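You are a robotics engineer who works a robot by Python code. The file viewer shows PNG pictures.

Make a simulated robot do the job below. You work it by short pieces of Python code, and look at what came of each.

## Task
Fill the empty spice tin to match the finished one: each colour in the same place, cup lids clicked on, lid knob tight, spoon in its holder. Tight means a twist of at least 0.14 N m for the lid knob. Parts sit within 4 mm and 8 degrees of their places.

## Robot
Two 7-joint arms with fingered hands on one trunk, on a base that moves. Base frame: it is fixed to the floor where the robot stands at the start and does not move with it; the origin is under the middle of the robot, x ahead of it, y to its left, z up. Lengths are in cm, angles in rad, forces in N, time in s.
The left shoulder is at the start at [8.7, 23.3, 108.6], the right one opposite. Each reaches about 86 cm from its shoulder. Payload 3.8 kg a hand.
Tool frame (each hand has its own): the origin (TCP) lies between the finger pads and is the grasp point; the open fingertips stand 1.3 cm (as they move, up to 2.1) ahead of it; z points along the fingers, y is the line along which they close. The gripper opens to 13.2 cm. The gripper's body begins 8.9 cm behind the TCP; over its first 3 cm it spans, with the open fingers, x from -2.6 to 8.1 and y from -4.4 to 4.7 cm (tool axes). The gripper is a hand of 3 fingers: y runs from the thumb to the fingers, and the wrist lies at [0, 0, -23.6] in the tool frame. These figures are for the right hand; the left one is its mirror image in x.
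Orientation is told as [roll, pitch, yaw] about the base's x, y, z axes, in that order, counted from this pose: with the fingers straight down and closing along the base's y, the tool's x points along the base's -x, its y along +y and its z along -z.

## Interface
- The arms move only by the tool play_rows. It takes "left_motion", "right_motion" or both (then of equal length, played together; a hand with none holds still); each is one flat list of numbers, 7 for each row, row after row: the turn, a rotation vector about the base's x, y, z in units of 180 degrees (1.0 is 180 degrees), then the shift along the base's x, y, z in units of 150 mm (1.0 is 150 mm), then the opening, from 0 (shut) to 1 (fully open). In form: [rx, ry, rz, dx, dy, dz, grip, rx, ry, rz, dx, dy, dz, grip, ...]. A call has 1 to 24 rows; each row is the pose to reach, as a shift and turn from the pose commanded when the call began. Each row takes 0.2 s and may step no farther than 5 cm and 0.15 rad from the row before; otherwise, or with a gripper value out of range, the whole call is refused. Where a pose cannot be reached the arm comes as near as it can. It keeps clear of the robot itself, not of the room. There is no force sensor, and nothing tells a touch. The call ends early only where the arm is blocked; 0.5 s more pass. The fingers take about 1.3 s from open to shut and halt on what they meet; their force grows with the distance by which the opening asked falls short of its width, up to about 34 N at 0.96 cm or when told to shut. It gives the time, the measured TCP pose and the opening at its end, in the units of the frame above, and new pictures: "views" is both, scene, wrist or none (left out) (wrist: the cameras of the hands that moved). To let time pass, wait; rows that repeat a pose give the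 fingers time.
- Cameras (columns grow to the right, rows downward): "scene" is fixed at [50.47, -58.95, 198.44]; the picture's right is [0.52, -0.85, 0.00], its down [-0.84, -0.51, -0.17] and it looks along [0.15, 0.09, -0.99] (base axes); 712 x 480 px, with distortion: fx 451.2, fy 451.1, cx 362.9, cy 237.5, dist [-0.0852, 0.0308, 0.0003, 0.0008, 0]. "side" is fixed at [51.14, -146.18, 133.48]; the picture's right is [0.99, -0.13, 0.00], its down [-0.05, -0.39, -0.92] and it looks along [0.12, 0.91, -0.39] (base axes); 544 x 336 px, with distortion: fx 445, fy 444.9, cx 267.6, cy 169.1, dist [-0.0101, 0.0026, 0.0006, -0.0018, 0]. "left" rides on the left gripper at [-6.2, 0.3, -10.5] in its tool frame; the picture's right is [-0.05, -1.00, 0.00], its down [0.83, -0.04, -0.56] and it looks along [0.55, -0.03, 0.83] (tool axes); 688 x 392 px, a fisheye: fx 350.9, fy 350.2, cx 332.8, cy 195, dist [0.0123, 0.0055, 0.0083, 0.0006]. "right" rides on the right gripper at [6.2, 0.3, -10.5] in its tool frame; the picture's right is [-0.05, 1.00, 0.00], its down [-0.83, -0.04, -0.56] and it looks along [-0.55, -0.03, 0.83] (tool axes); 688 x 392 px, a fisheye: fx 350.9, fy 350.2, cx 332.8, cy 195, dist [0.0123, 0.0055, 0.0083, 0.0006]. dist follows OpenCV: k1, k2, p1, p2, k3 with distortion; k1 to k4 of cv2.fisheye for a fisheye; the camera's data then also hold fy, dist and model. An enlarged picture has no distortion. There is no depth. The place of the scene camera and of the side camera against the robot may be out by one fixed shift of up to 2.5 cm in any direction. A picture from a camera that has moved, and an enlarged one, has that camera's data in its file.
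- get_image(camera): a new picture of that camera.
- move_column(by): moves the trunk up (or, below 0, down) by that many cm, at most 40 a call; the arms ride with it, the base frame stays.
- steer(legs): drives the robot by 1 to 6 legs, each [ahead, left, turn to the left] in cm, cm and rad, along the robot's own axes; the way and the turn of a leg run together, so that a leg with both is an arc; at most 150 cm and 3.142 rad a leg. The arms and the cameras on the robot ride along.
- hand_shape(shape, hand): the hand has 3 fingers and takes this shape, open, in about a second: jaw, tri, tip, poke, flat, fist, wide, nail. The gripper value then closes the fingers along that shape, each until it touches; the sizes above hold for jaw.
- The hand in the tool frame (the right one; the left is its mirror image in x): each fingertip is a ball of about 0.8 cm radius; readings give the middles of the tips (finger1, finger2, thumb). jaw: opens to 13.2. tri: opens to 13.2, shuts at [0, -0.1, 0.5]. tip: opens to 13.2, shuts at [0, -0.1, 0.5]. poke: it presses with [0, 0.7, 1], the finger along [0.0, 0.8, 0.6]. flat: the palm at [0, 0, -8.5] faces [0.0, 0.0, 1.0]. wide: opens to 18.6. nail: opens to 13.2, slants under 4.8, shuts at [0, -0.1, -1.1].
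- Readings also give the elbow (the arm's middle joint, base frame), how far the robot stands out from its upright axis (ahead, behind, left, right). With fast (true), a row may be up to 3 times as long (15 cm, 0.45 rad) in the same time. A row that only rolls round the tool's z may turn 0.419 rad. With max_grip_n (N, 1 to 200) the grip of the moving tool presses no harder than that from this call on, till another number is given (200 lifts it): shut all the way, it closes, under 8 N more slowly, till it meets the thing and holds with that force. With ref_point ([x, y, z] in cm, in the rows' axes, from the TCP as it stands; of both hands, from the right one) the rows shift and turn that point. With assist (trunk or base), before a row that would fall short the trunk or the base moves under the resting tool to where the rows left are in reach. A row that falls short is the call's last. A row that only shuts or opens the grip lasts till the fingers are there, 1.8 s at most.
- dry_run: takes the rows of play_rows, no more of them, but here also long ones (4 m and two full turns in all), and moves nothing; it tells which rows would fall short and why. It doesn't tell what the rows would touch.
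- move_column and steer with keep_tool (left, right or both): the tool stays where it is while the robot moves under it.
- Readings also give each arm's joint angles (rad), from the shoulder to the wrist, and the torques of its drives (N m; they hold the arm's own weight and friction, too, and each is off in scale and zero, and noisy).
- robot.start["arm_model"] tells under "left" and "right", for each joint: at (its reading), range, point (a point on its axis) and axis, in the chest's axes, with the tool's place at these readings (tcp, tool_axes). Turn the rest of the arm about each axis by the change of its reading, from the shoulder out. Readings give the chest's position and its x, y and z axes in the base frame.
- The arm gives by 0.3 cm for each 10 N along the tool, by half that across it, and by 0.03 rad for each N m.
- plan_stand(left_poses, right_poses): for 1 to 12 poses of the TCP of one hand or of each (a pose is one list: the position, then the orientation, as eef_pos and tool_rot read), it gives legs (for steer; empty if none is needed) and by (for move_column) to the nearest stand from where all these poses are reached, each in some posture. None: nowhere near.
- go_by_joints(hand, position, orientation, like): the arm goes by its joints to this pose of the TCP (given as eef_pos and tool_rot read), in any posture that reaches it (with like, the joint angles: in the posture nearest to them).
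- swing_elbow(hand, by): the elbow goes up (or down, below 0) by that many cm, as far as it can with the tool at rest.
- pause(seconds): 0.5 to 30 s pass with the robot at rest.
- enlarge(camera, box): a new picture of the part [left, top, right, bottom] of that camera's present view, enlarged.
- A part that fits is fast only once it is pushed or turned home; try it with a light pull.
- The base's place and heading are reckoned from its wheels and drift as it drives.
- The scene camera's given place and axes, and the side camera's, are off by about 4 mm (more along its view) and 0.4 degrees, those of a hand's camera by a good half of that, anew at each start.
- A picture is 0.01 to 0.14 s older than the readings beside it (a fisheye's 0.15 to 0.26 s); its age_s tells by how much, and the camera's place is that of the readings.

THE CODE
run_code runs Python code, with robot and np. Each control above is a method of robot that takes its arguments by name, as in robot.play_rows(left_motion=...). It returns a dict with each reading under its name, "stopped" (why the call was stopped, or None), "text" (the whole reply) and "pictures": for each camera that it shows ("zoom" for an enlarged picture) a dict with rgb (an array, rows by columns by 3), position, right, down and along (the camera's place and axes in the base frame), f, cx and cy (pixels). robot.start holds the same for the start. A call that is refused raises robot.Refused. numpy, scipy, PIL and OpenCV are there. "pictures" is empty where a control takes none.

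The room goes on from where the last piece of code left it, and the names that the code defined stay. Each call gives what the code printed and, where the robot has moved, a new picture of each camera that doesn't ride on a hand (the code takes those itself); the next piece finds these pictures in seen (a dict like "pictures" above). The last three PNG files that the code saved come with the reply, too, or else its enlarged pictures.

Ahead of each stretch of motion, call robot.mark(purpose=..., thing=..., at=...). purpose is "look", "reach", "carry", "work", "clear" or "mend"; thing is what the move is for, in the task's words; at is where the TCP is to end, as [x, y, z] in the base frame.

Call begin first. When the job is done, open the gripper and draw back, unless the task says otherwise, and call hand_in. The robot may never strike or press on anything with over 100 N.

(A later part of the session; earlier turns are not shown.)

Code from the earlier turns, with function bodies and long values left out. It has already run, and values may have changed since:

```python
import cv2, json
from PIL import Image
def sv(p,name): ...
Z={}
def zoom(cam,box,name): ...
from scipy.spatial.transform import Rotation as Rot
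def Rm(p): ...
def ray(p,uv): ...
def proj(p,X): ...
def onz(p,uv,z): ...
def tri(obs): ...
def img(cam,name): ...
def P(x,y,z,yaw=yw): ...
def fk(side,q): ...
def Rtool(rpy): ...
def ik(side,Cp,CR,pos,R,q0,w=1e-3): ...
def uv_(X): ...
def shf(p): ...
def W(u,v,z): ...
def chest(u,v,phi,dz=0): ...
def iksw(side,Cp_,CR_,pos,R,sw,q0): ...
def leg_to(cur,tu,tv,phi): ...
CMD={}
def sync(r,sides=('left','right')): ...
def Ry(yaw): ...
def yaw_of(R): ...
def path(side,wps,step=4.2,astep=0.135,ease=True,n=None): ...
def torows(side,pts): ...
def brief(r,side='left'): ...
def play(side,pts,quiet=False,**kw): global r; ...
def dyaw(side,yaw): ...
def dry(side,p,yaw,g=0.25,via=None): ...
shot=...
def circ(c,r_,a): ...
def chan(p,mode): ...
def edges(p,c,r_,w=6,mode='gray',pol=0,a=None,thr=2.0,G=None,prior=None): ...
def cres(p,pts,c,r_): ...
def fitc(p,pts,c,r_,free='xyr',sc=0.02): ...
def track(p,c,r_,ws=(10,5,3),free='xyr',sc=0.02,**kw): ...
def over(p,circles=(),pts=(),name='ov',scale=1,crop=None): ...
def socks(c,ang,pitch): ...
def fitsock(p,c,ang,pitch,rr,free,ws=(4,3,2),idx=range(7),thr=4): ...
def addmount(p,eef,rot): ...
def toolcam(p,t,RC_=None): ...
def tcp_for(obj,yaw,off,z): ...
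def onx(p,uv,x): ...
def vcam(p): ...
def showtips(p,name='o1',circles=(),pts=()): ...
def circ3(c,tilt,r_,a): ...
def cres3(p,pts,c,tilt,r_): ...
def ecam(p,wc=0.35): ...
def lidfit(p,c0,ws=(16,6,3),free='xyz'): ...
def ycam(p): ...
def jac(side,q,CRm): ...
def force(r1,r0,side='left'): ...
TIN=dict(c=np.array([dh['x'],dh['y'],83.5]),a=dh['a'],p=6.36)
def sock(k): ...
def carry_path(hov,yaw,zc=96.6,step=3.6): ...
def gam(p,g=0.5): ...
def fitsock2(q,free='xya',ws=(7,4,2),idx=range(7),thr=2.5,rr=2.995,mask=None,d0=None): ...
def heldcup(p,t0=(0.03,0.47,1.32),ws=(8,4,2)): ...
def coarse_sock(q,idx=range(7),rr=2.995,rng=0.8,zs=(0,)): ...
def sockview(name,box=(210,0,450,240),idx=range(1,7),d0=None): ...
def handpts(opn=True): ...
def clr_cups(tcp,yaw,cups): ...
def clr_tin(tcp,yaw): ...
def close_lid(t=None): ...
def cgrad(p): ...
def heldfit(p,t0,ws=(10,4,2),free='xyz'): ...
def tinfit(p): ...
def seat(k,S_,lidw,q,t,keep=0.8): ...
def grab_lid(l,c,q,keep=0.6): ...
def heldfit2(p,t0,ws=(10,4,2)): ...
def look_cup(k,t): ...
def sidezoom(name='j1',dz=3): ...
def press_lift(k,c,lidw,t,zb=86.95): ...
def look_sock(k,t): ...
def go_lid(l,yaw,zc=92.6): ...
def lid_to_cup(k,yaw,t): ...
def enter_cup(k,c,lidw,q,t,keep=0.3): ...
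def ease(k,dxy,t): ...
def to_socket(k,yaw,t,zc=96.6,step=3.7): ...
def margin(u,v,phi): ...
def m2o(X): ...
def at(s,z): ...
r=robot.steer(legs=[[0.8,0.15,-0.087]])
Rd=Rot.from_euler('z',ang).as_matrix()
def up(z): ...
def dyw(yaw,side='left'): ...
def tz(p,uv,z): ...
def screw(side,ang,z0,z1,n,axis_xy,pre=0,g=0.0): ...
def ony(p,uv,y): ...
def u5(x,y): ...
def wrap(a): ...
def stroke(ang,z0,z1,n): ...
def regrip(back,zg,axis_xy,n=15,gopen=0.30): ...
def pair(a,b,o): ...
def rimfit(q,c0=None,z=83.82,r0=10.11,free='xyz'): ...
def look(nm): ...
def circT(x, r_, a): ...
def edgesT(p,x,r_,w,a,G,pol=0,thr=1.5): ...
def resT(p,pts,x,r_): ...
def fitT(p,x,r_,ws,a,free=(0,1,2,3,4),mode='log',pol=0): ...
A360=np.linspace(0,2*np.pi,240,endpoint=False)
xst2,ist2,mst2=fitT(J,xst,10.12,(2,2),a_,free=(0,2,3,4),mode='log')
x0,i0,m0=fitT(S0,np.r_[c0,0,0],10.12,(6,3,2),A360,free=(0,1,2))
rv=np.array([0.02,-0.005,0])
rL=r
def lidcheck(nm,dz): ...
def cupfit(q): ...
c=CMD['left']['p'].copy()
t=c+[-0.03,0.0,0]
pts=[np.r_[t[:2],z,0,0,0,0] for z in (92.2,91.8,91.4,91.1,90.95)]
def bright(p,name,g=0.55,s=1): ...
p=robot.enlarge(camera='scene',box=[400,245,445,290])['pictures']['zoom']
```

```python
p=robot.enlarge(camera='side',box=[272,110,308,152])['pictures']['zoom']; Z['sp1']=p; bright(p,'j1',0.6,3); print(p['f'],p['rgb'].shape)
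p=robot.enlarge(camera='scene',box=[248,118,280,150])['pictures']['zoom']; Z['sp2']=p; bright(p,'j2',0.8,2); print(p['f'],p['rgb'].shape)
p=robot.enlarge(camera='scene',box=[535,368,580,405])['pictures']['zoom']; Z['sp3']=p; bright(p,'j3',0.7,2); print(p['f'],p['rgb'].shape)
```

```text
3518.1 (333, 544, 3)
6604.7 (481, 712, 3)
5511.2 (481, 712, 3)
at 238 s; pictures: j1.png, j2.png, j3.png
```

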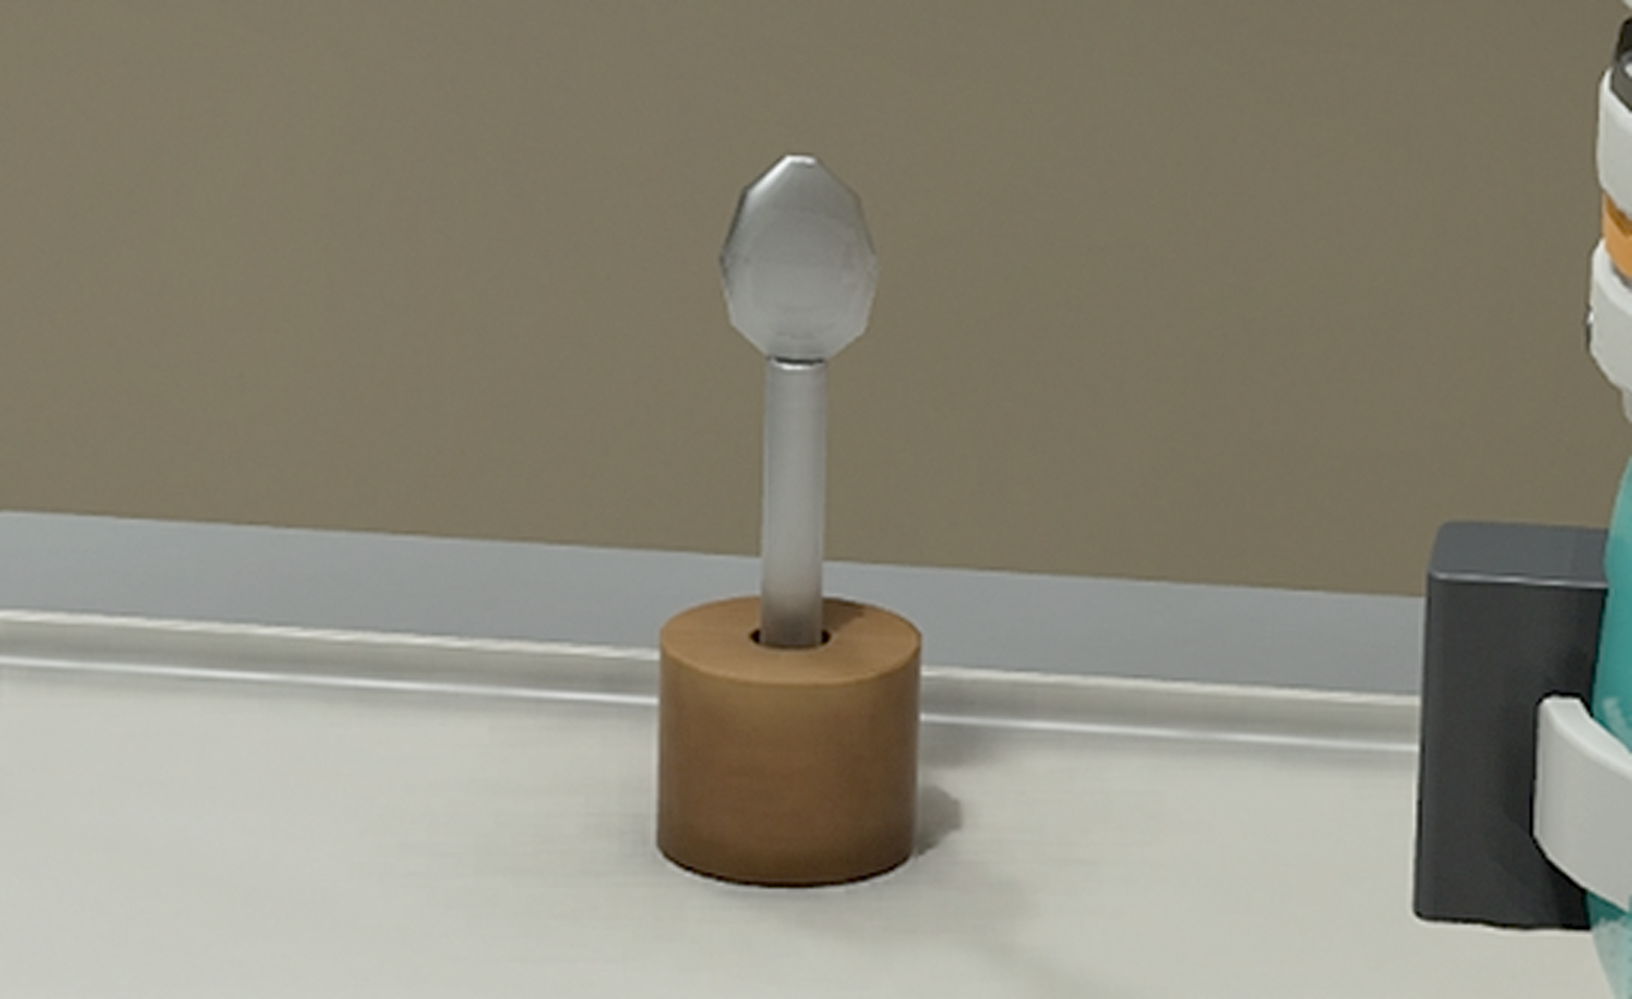

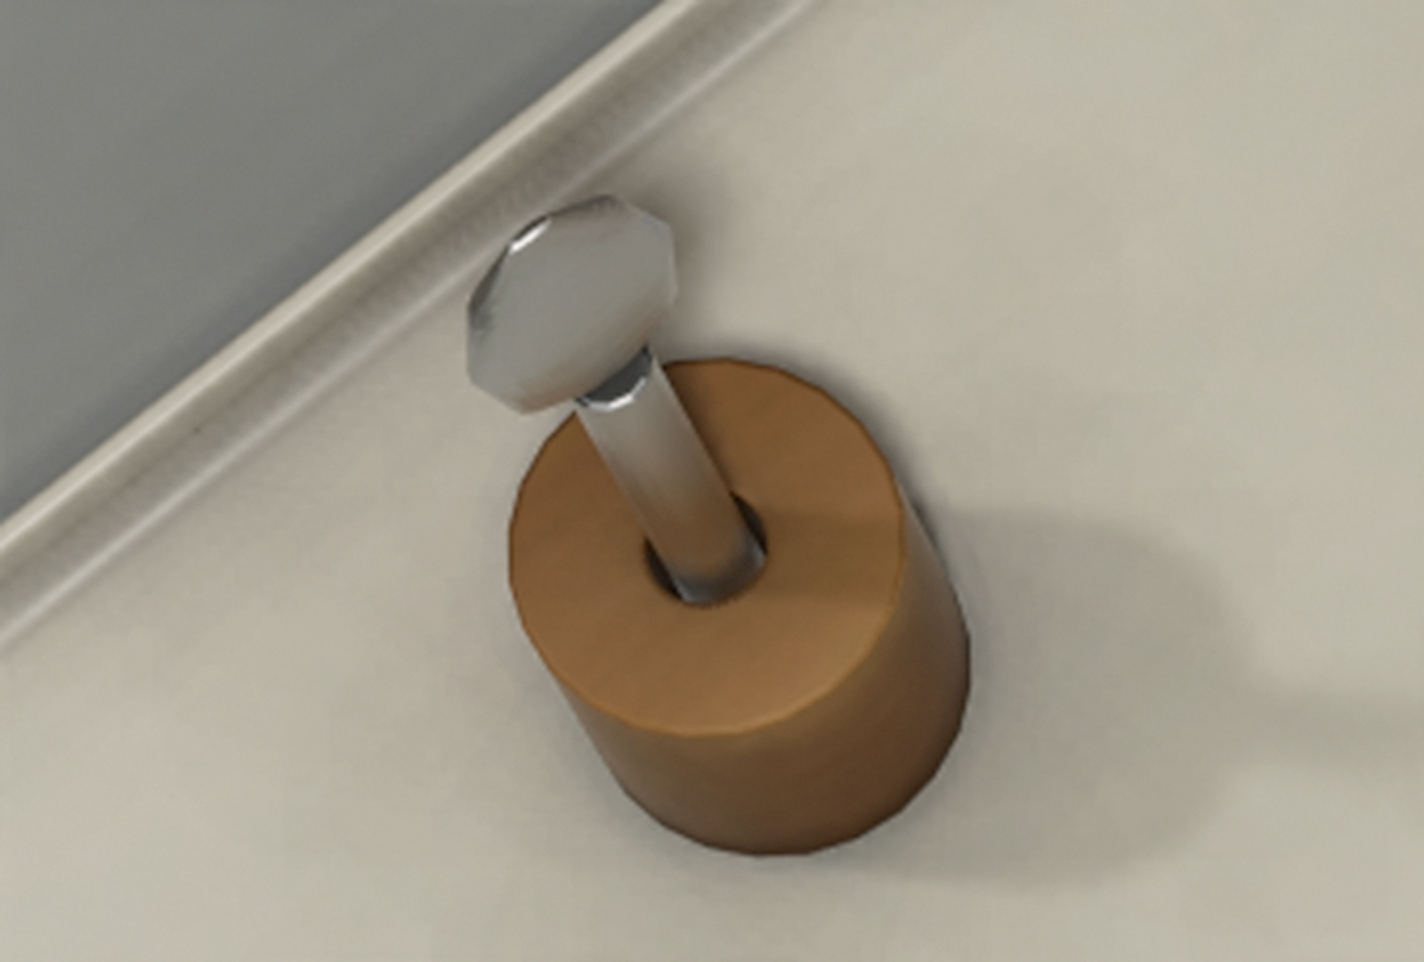

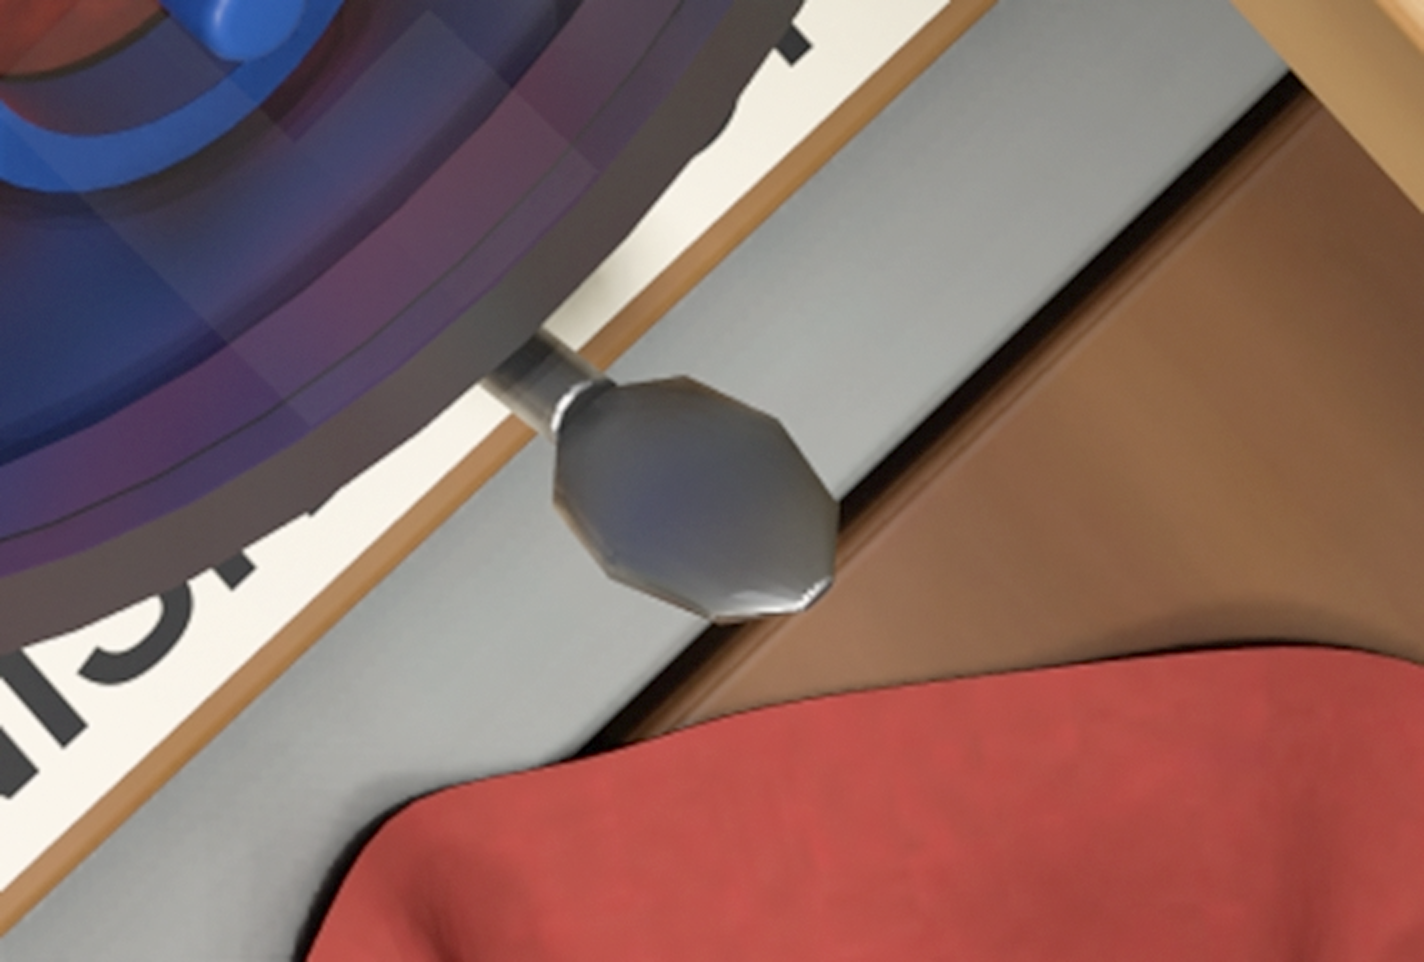

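```python
def us(x,y,s): return [(x+.5)/s-.5,(y+.5)/s-.5]
P1,P2=Z['sp1'],Z['sp2']
hs,e1=tri([(P1,us(791,637,3)),(P2,us(706,547,2))]); tp,e2=tri([(P1,us(802,155,3)),(P2,us(529,230,2))]); bc,e3=tri([(P1,us(799,260,3)),(P2,us(571,303,2))])
print('hole',hs,e1,'top',tp-hs,e2,'bowl centre',bc-hs,e3)
wa,wb=onz(P2,us(470,378,2),bc[2]),onz(P2,us(672,228,2),bc[2]); d=(wb-wa); print('width',np.linalg.norm(d),np.degrees(np.arctan2(d[1],d[0])), 'in odom',np.degrees(np.arctan2(*(d@Rd.T)[[1,0]])))
print('stand height',hs[2]-ony(P1,us(787,885,3),hs[1]-1.75)[2])
qc=ecam(Z['K1c']); 
for z in (85.5,85.6,85.7): print(onz(qc,[363,225],z))
SPN=np.array([76.22,-13.42,85.62+(bc-hs)[2]]); print(SPN)
print(dry('left',np.r_[SPN[:2],91.4],-0.34,g=0.25,via=np.r_[SPN[:2],97]))
```

```text
hole [ 76.34  -12.469  86.96 ] [0.16815770491391163, 0.16815770491392246] top [0.008 0.007 6.766] [0.1551429091730099, 0.15514290917302492] bowl centre [-0.004 -0.024  5.323] [0.16179139874040596, 0.16179139874043427]
width 2.147730405005652 -19.53469469379877 in odom -20.684694693798765
stand height 2.9503999958145215
[ 76.201 -13.366  85.5  ]
[ 76.095 -13.344  85.6  ]
[ 75.989 -13.322  85.7  ]
[ 76.22  -13.42   90.943]
every row is in reach
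at 238 s; pictures: scene, side
```

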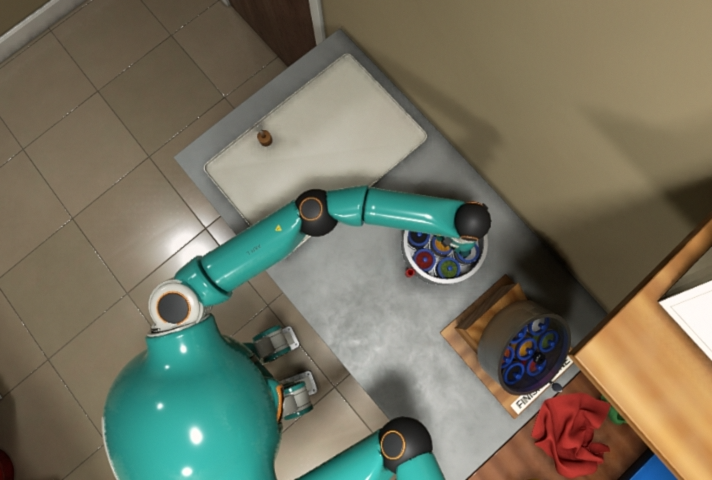

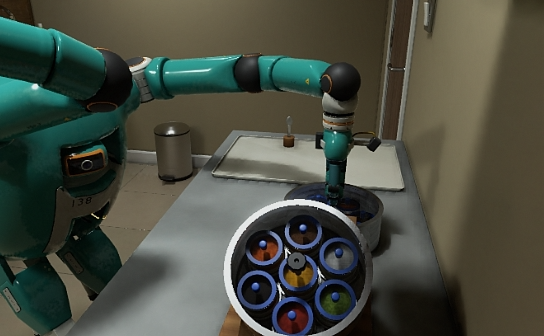

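```python
SPN=np.array([76.12,-13.38,90.93]); YP=-0.361
c=CMD['left']['p'].copy()
robot.mark(purpose='clear',thing='lid',at=[float(c[0]),float(c[1]),91.45])
play('left',[np.r_[c[:2],91.45,0,0,0,0],np.r_[c[:2],91.45,0,0,0,0.27]])
pp=tcp_for(SPN,YP,(0,0.05),91.3)
robot.mark(purpose='reach',thing='spoon',at=[float(x) for x in pp])
c=CMD['left']['p'].copy(); dv=Rot.from_matrix(Ry(YP)@CMD['left']['R'].T).as_rotvec(); print(dv)
pts=path('left',[(c+[0,0.1,2.6],dv*0,0.27),(np.r_[75.2,-61.0,96.8],dv*0.4,0.25),(np.r_[75.8,-30,97.5],dv,0.22),(np.r_[pp[:2]+[0,-2.0],96.2],dv,0.22),(np.r_[pp[:2],95.0],dv,0.22)],step=4.3)
k=pts[-1].copy(); k[2]=94.7; pts.append(k)
print(len(pts),robot.dry_run(left_motion=torows('left',pts))['text'].split('\n')[0])
play('left',pts)
p=shot('P1'); q=ecam(p); print(q['e'])
pa=shot('P1a',[275,50,395,190]); bright(pa,'P1a',0.7)
p=robot.enlarge(camera='side',box=[272,104,308,146])['pictures']['zoom']; Z['sp4']=p; bright(p,'j1',0.6,2)
```

```text
t 239.4 stopped None pos [ 74.86 -68.42  91.47] err [-0.165  0.003  0.02 ] rot [0.015, -0.003, -0.341] w 3.61
  tips [[-1.16, 2.69, 0.47], [1.25, 2.63, 0.53], [0.01, -2.75, 0.43]] 
  q [2.084, 0.707, -1.309, 0.838, -1.508, 1.682, -0.688] tau [20.12, 2.82, 7.25, 1.03, -0.15, -0.06, -0.03] elbow uvz [ 71.667 -20.23  111.77 ] chest [15.8, -43.41, 106.88]
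[-0.02   0.005 -0.021]
16 every row is in reach
t 243.1 stopped None pos [ 76.16 -13.44  94.69] err [ 0.058 -0.013 -0.01 ] rot [0.0, -0.002, -0.356] w 2.92
  tips [[-1.15, 2.17, 0.53], [1.26, 2.38, 0.52], [0.0, -2.31, 0.42]] 
  q [1.758, 2.201, -1.379, 1.67, -1.223, 1.527, -1.403] tau [3.32, 3.06, 9.28, 0.31, -0.12, -0.23, -0.05] elbow uvz [ 46.675  14.478 118.52 ] chest [15.71, -43.35, 107.13]
[ 76.15  -13.442  94.678]
at 243 s; pictures: scene, side, P1.png, P1a.png, j1.png
```

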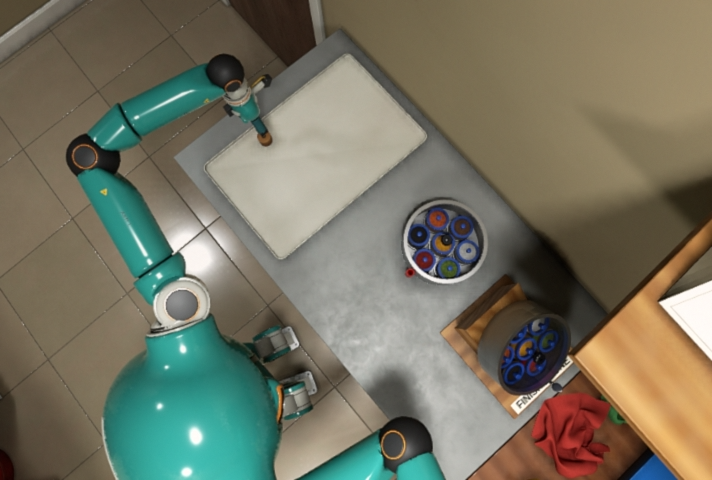

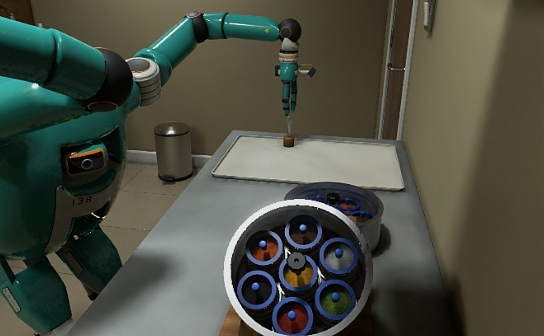

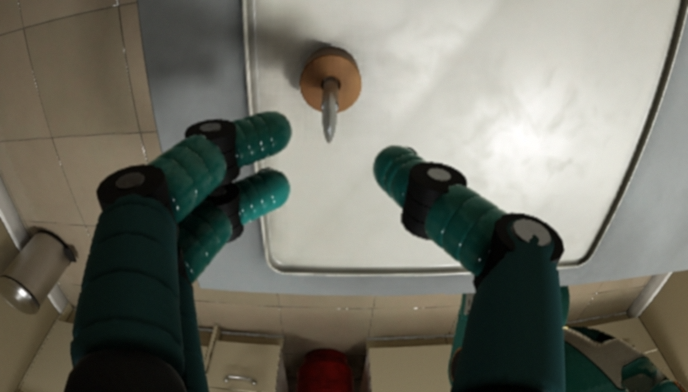

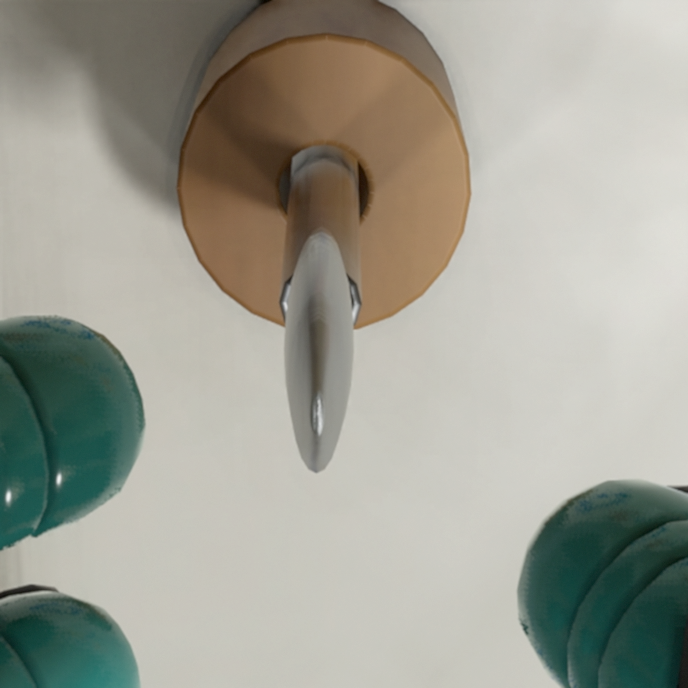

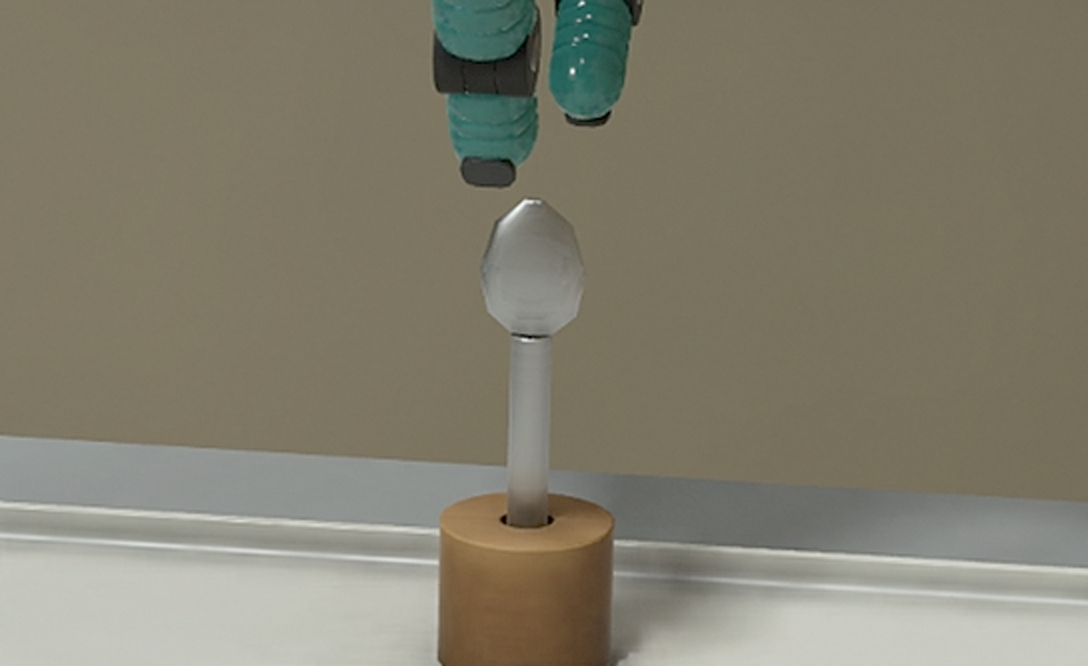

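```python
pa=Z['P1a']; qa=ecam(pa); e=qa['e']
st=onz(qa,[325,186],85.6); tp=onz(qa,[317,415],92.37); print('stand',st,'dia',np.linalg.norm(onz(qa,[178,190],85.6)-onz(qa,[470,185],85.6)),'top',tp)
print('in tool: stand',qa['Rt'].T@(st-e),'top',qa['Rt'].T@(tp-e))
a_,b_=onz(qa,[321,232],90.93),onz(qa,[317,472],91.3); print('edge dir',np.degrees(np.arctan2(*(a_-b_)[[1,0]])), 'thick',np.linalg.norm(onz(qa,[285,350],90.93)-onz(qa,[353,350],90.93)))
S=robot.enlarge(camera='scene',box=[392,190,498,296])['pictures']['zoom']; Z['t5']=S
x5,i5,m5=fitT(S,x0+[0,0,0.45,0,0],10.11,(3,2,2),A360,free=(0,1,2)); print('lid - tin',x5-x0,len(i5),m5)
H=robot.enlarge(camera='scene',box=[398,260,422,284])['pictures']['zoom']; Z['h1']=H
for z in (88.5,88.7,88.9):
    c_,rr,inl,med=track(H,onz(H,[365,232],z),0.78,ws=(10,5,3),free='xyr',mode='gray',a=np.linspace(0,2*np.pi,90)); d=(c_-x0[:3])@Rd.T*1.005; print(z,rr,len(inl),d,np.linalg.norm(d[:2]),np.degrees(np.arctan2(d[1],d[0])))
over(H,[(c_,rr)],[inl],name='o1',scale=2); bright(S,'t5',0.8,1.5)
```

```text
stand [ 76.717 -13.541  85.6  ] dia 3.524970125052572 top [ 76.672 -13.484  92.37 ]
in tool: stand [-0.545  0.105  9.079] top [-0.498  0.143  2.309]
edge dir -18.56753409664594 thick 0.6327796454313628
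lid - tin [-0.164  0.07   1.546  0.     0.   ] 230 0.22401465931707296
88.5 0.8397441014105047 76 [-10.448   3.554  -2.441] 11.035655381152587 161.2128885730266
88.7 0.8382185922870538 76 [-10.478   3.569  -2.24 ] 11.069341310290758 161.19301867689433
88.9 0.8359358142957249 76 [-10.504   3.577  -2.039] 11.096607779734837 161.19455781718054
at 243 s; pictures: o1.png, t5.png
```

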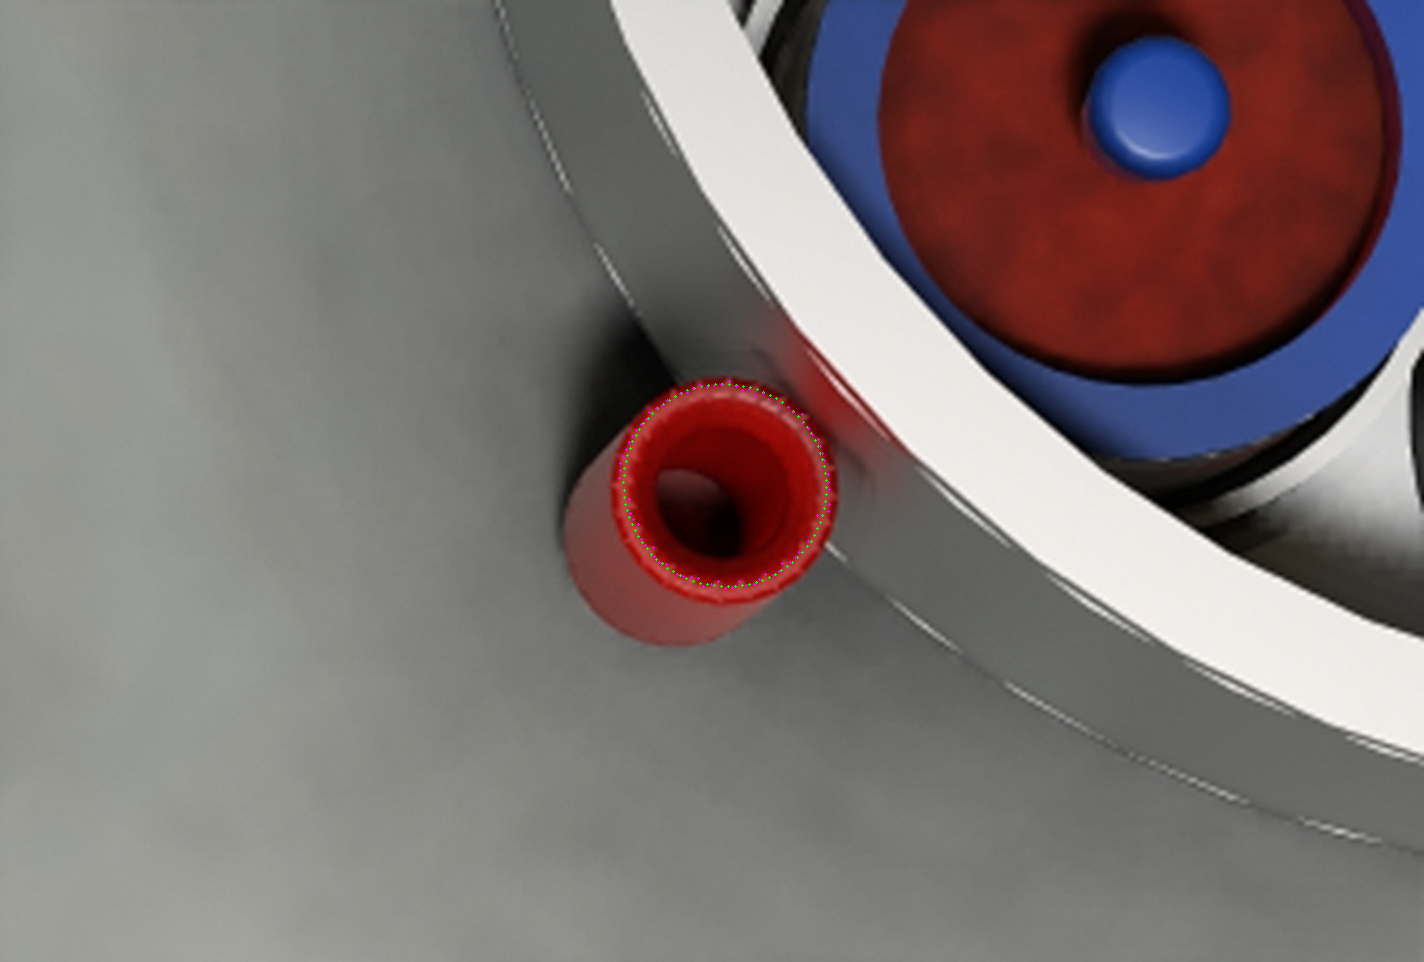

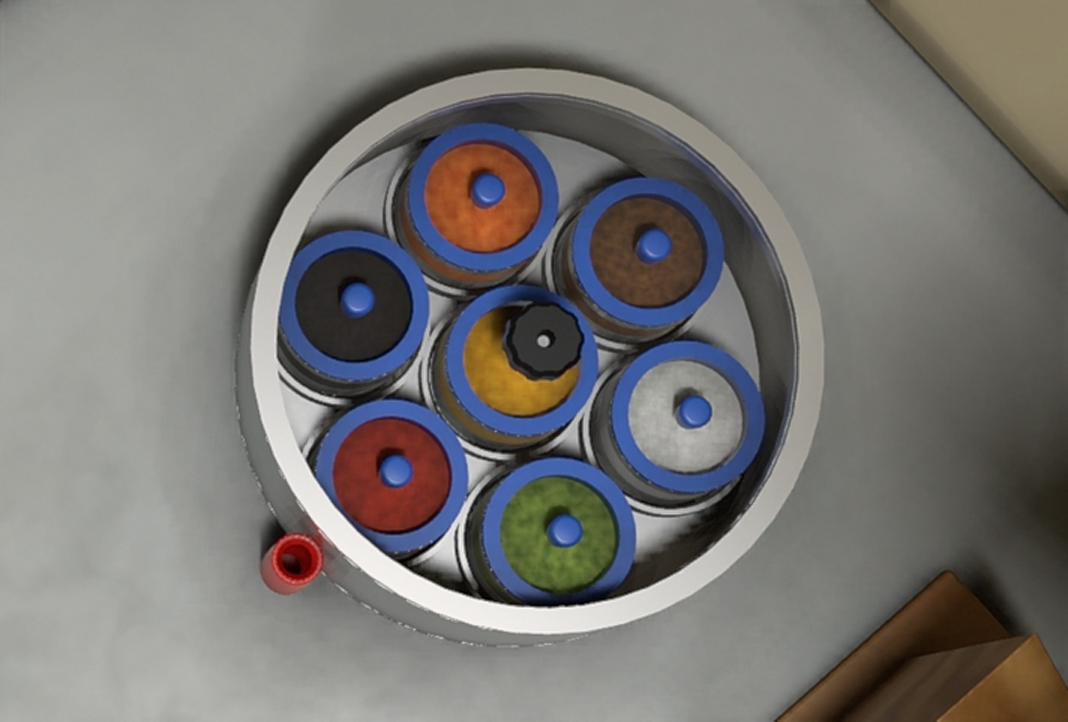

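```python
c=CMD['left']['p'].copy(); t=c+CMD['left']['R']@[-0.5,0.08,0]
robot.mark(purpose='reach',thing='spoon',at=[float(t[0]),float(t[1]),91.3])
pts=[np.r_[c[:2]+(t-c)[:2]*s,z,0,0,0.01*s,g] for s,z,g in ((0.7,94.0,0.22),(1,92.8,0.2),(1,91.8,0.18),(1,91.4,0.17),(1,91.3,0.17))]
play('left',pts); rP=r
p=shot('P2'); q=ecam(p); print(q['e']); showtips(p,'o1')
pa=shot('P2a',[255,70,405,220]); bright(pa,'P2a',0.7)
p=robot.enlarge(camera='side',box=[272,104,308,146])['pictures']['zoom']; Z['sp5']=p; bright(p,'j1',0.6,2)
p=robot.enlarge(camera='side',box=[350,195,392,235])['pictures']['zoom']; Z['seam3']=p; bright(p,'j2',0.6,1)
pair('j1.png','j2.png','j3.png'); Image.open('P2a.png').save('P2a.png'); Image.open('o1.png').save('o1.png')
```

```text
t 244.5 stopped None pos [ 76.76 -13.47  91.13] err [ 0.162  0.059 -0.17 ] rot [0.001, -0.005, -0.347] w 2.09
  tips [[-1.17, 1.9, 0.47], [1.24, 1.82, 0.52], [0.02, -2.01, 0.43]] 
  q [1.714, 2.176, -1.443, 1.677, -1.225, 1.414, -1.398] tau [3.47, 3.38, 9.2, -0.45, -0.1, -0.11, 0.01] elbow uvz [ 47.521  14.178 118.5  ] chest [15.71, -43.35, 107.13]
[ 76.774 -13.51   91.11 ]
at 244 s; pictures: scene, side, j3.png, P2a.png, o1.png
```

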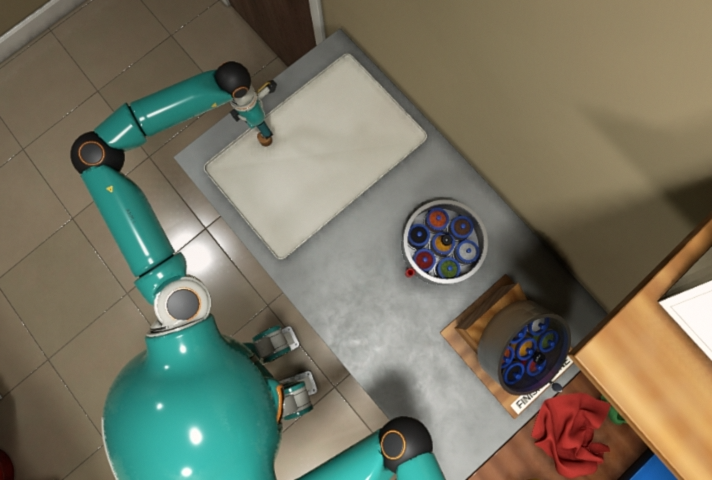

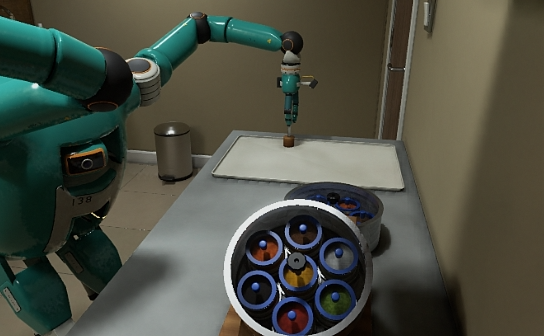

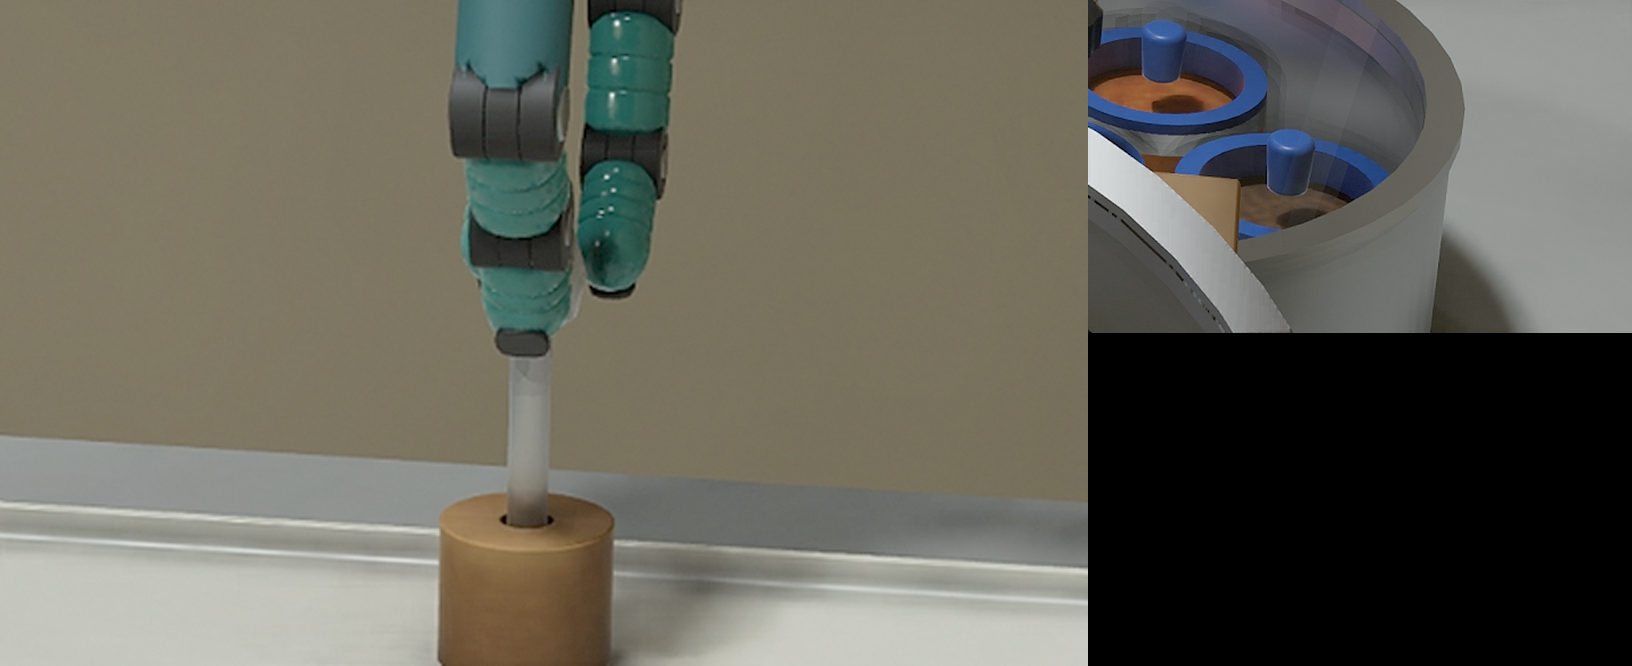

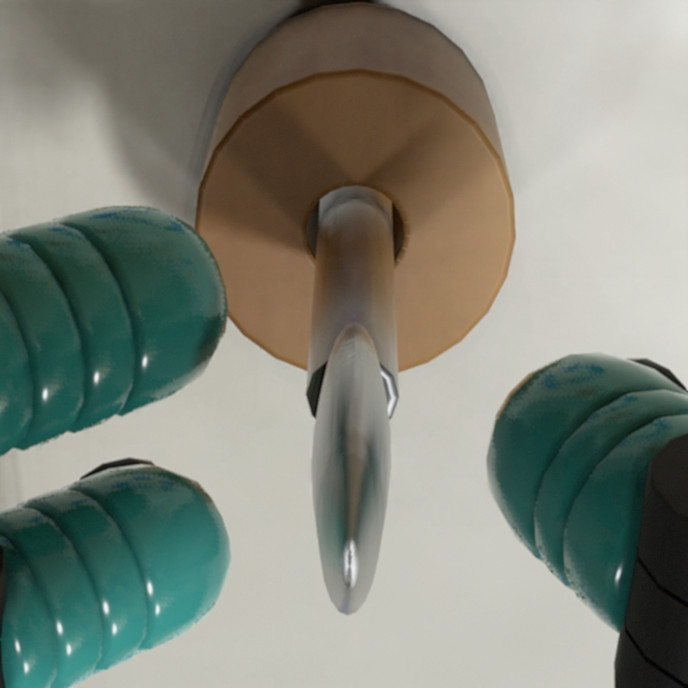

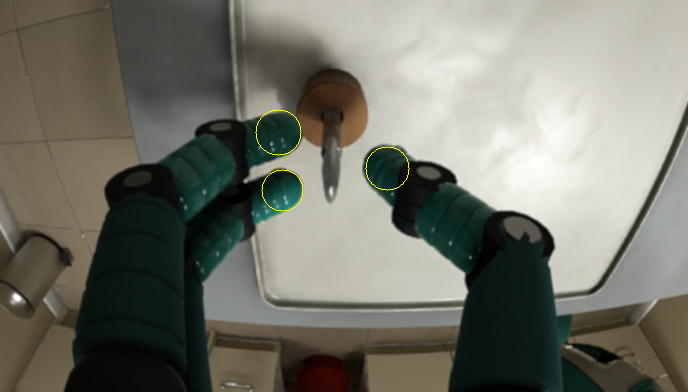

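```python
pa=Z['P2a']; qa=ecam(pa); e=qa['e']
print('stand in tool',qa['Rt'].T@(onz(qa,[356,223],85.6)-e),'top',qa['Rt'].T@(onz(qa,[350,562],92.37)-e))
c=CMD['left']['p'].copy(); t=c+CMD['left']['R']@[0.12,0.0,0]+[0,0,0.08]
play('left',[np.r_[t,0,0,0,0.14],np.r_[t,0,0,0,0.0]],max_grip_n=5); print(force(r,rP))
p=shot('P3'); q=ecam(p); print(q['e'])
pa=shot('P3a',[255,70,405,220]); bright(pa,'P3a',0.7)
p=robot.enlarge(camera='side',box=[272,104,308,146])['pictures']['zoom']; Z['sp6']=p; bright(p,'j1',0.6,2)
```

```text
stand in tool [ 0.016 -0.007  5.51 ] top [ 0.038  0.031 -1.26 ]
t 246.2 stopped None pos [ 76.63 -13.38  91.21] err [ 0.144  0.107 -0.17 ] rot [0.001, -0.003, -0.347] w 0.23
  tips [[-1.12, 0.98, 0.56], [1.16, 0.98, 0.52], [-0.11, -1.06, 0.3]] 
  q [1.714, 2.182, -1.443, 1.679, -1.223, 1.415, -1.401] tau [4.06, 4.01, 9.62, -0.48, -0.13, -0.1, -0.04] elbow uvz [ 47.137  14.768 118.46 ] chest [15.71, -43.35, 107.13]
[ 0.019 -0.143 -1.892]
[ 76.71  -13.353  91.227]
at 246 s; pictures: scene, side, P3.png, P3a.png, j1.png
```

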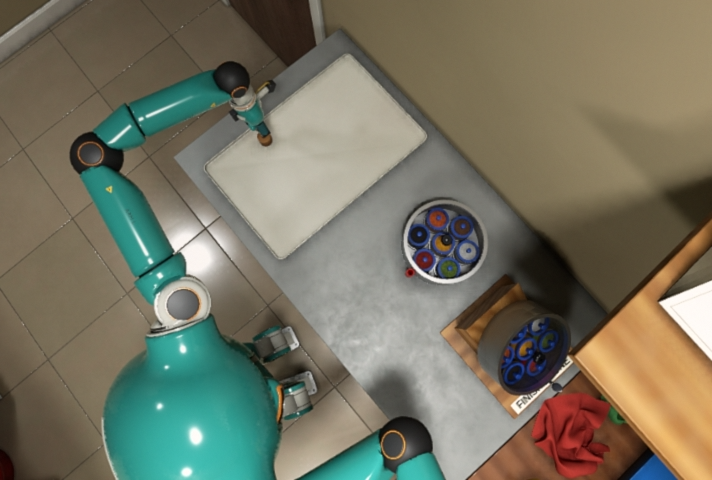

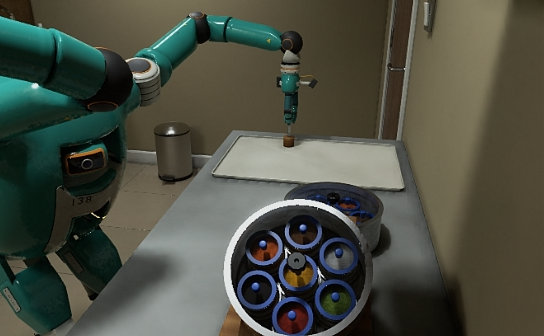

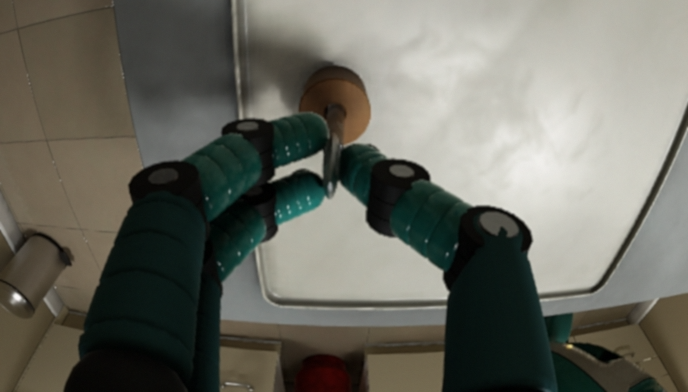

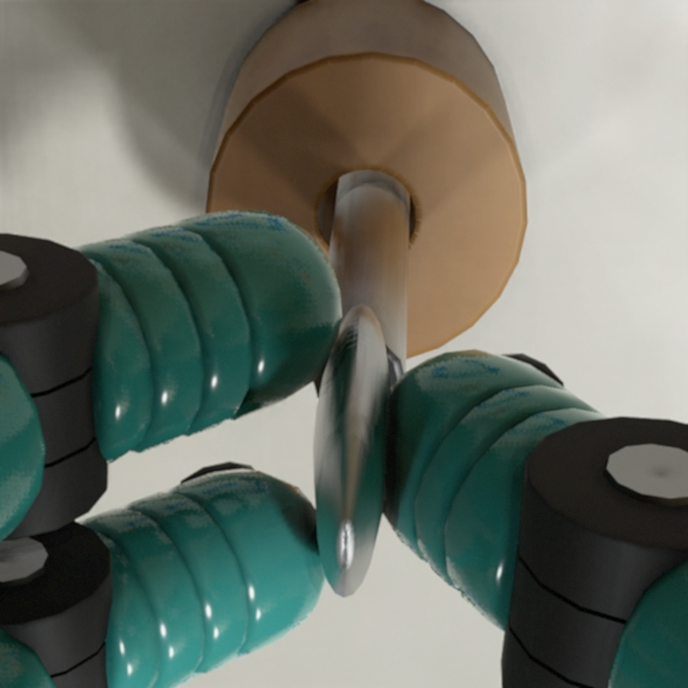

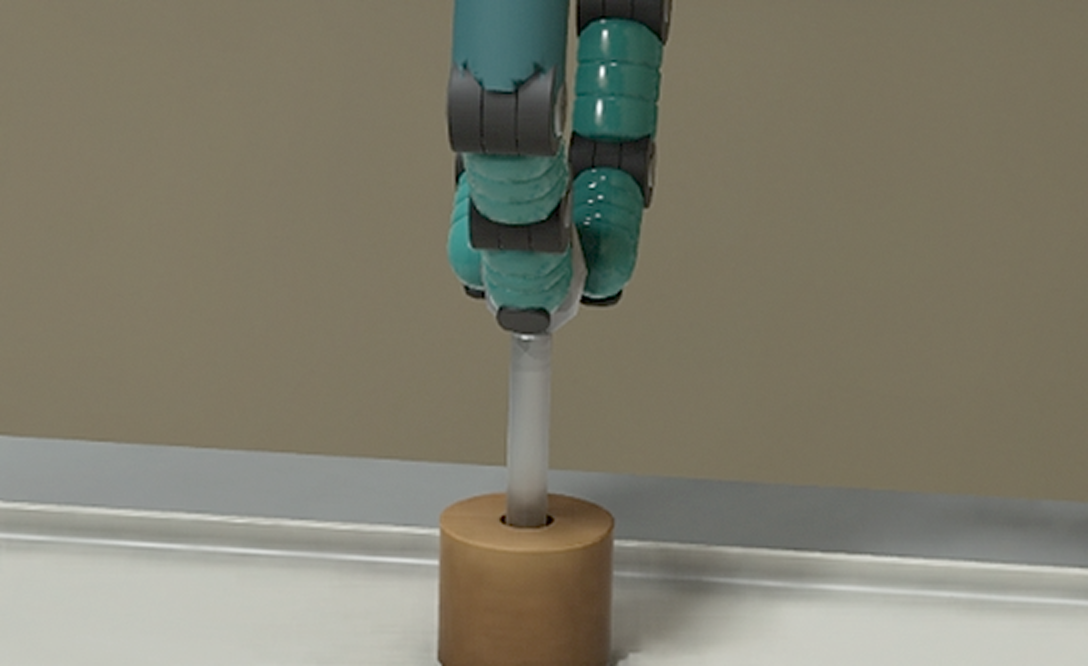

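```python
HOLD=np.r_[np.array([75.0,-68.2])+11.06*np.array([np.cos(TIN['a']),np.sin(TIN['a'])]),87.2]; print(HOLD)
robot.mark(purpose='carry',thing='spoon',at=[float(HOLD[0]),float(HOLD[1]),92.0])
c=CMD['left']['p'].copy()
pts=[np.r_[c[:2]+[0.03,0.0],c[2]+dz,0,0,0,0] for dz in (0.6,1.5,2.6,3.7,4.5,4.8)]
play('left',pts); print(force(r,rP))
p=shot('P4'); q=ecam(p); print(q['e'])
pa=shot('P4a',[255,50,405,220]); bright(pa,'P4a',0.7)
p=robot.enlarge(camera='side',box=[272,100,308,146])['pictures']['zoom']; Z['sp7']=p; bright(p,'j1',0.6,3)
```

```text
[ 64.53  -64.636  87.2  ]
t 247.9 stopped None pos [ 76.51 -13.4   96.28] err [-0.006  0.087  0.1  ] rot [0.001, -0.003, -0.347] w 0.29
  tips [[-1.12, 0.98, 0.56], [1.16, 0.98, 0.52], [-0.11, -1.06, 0.3]] 
  q [1.784, 2.185, -1.351, 1.632, -1.232, 1.585, -1.398] tau [3.73, 2.88, 9.84, 0.01, -0.2, -0.08, 0.08] elbow uvz [ 47.048  14.369 118.38 ] chest [15.72, -43.35, 107.1]
[-0.096 -0.139 -0.836]
[ 76.55  -13.446  96.235]
at 248 s; pictures: scene, side, P4.png, P4a.png, j1.png
```

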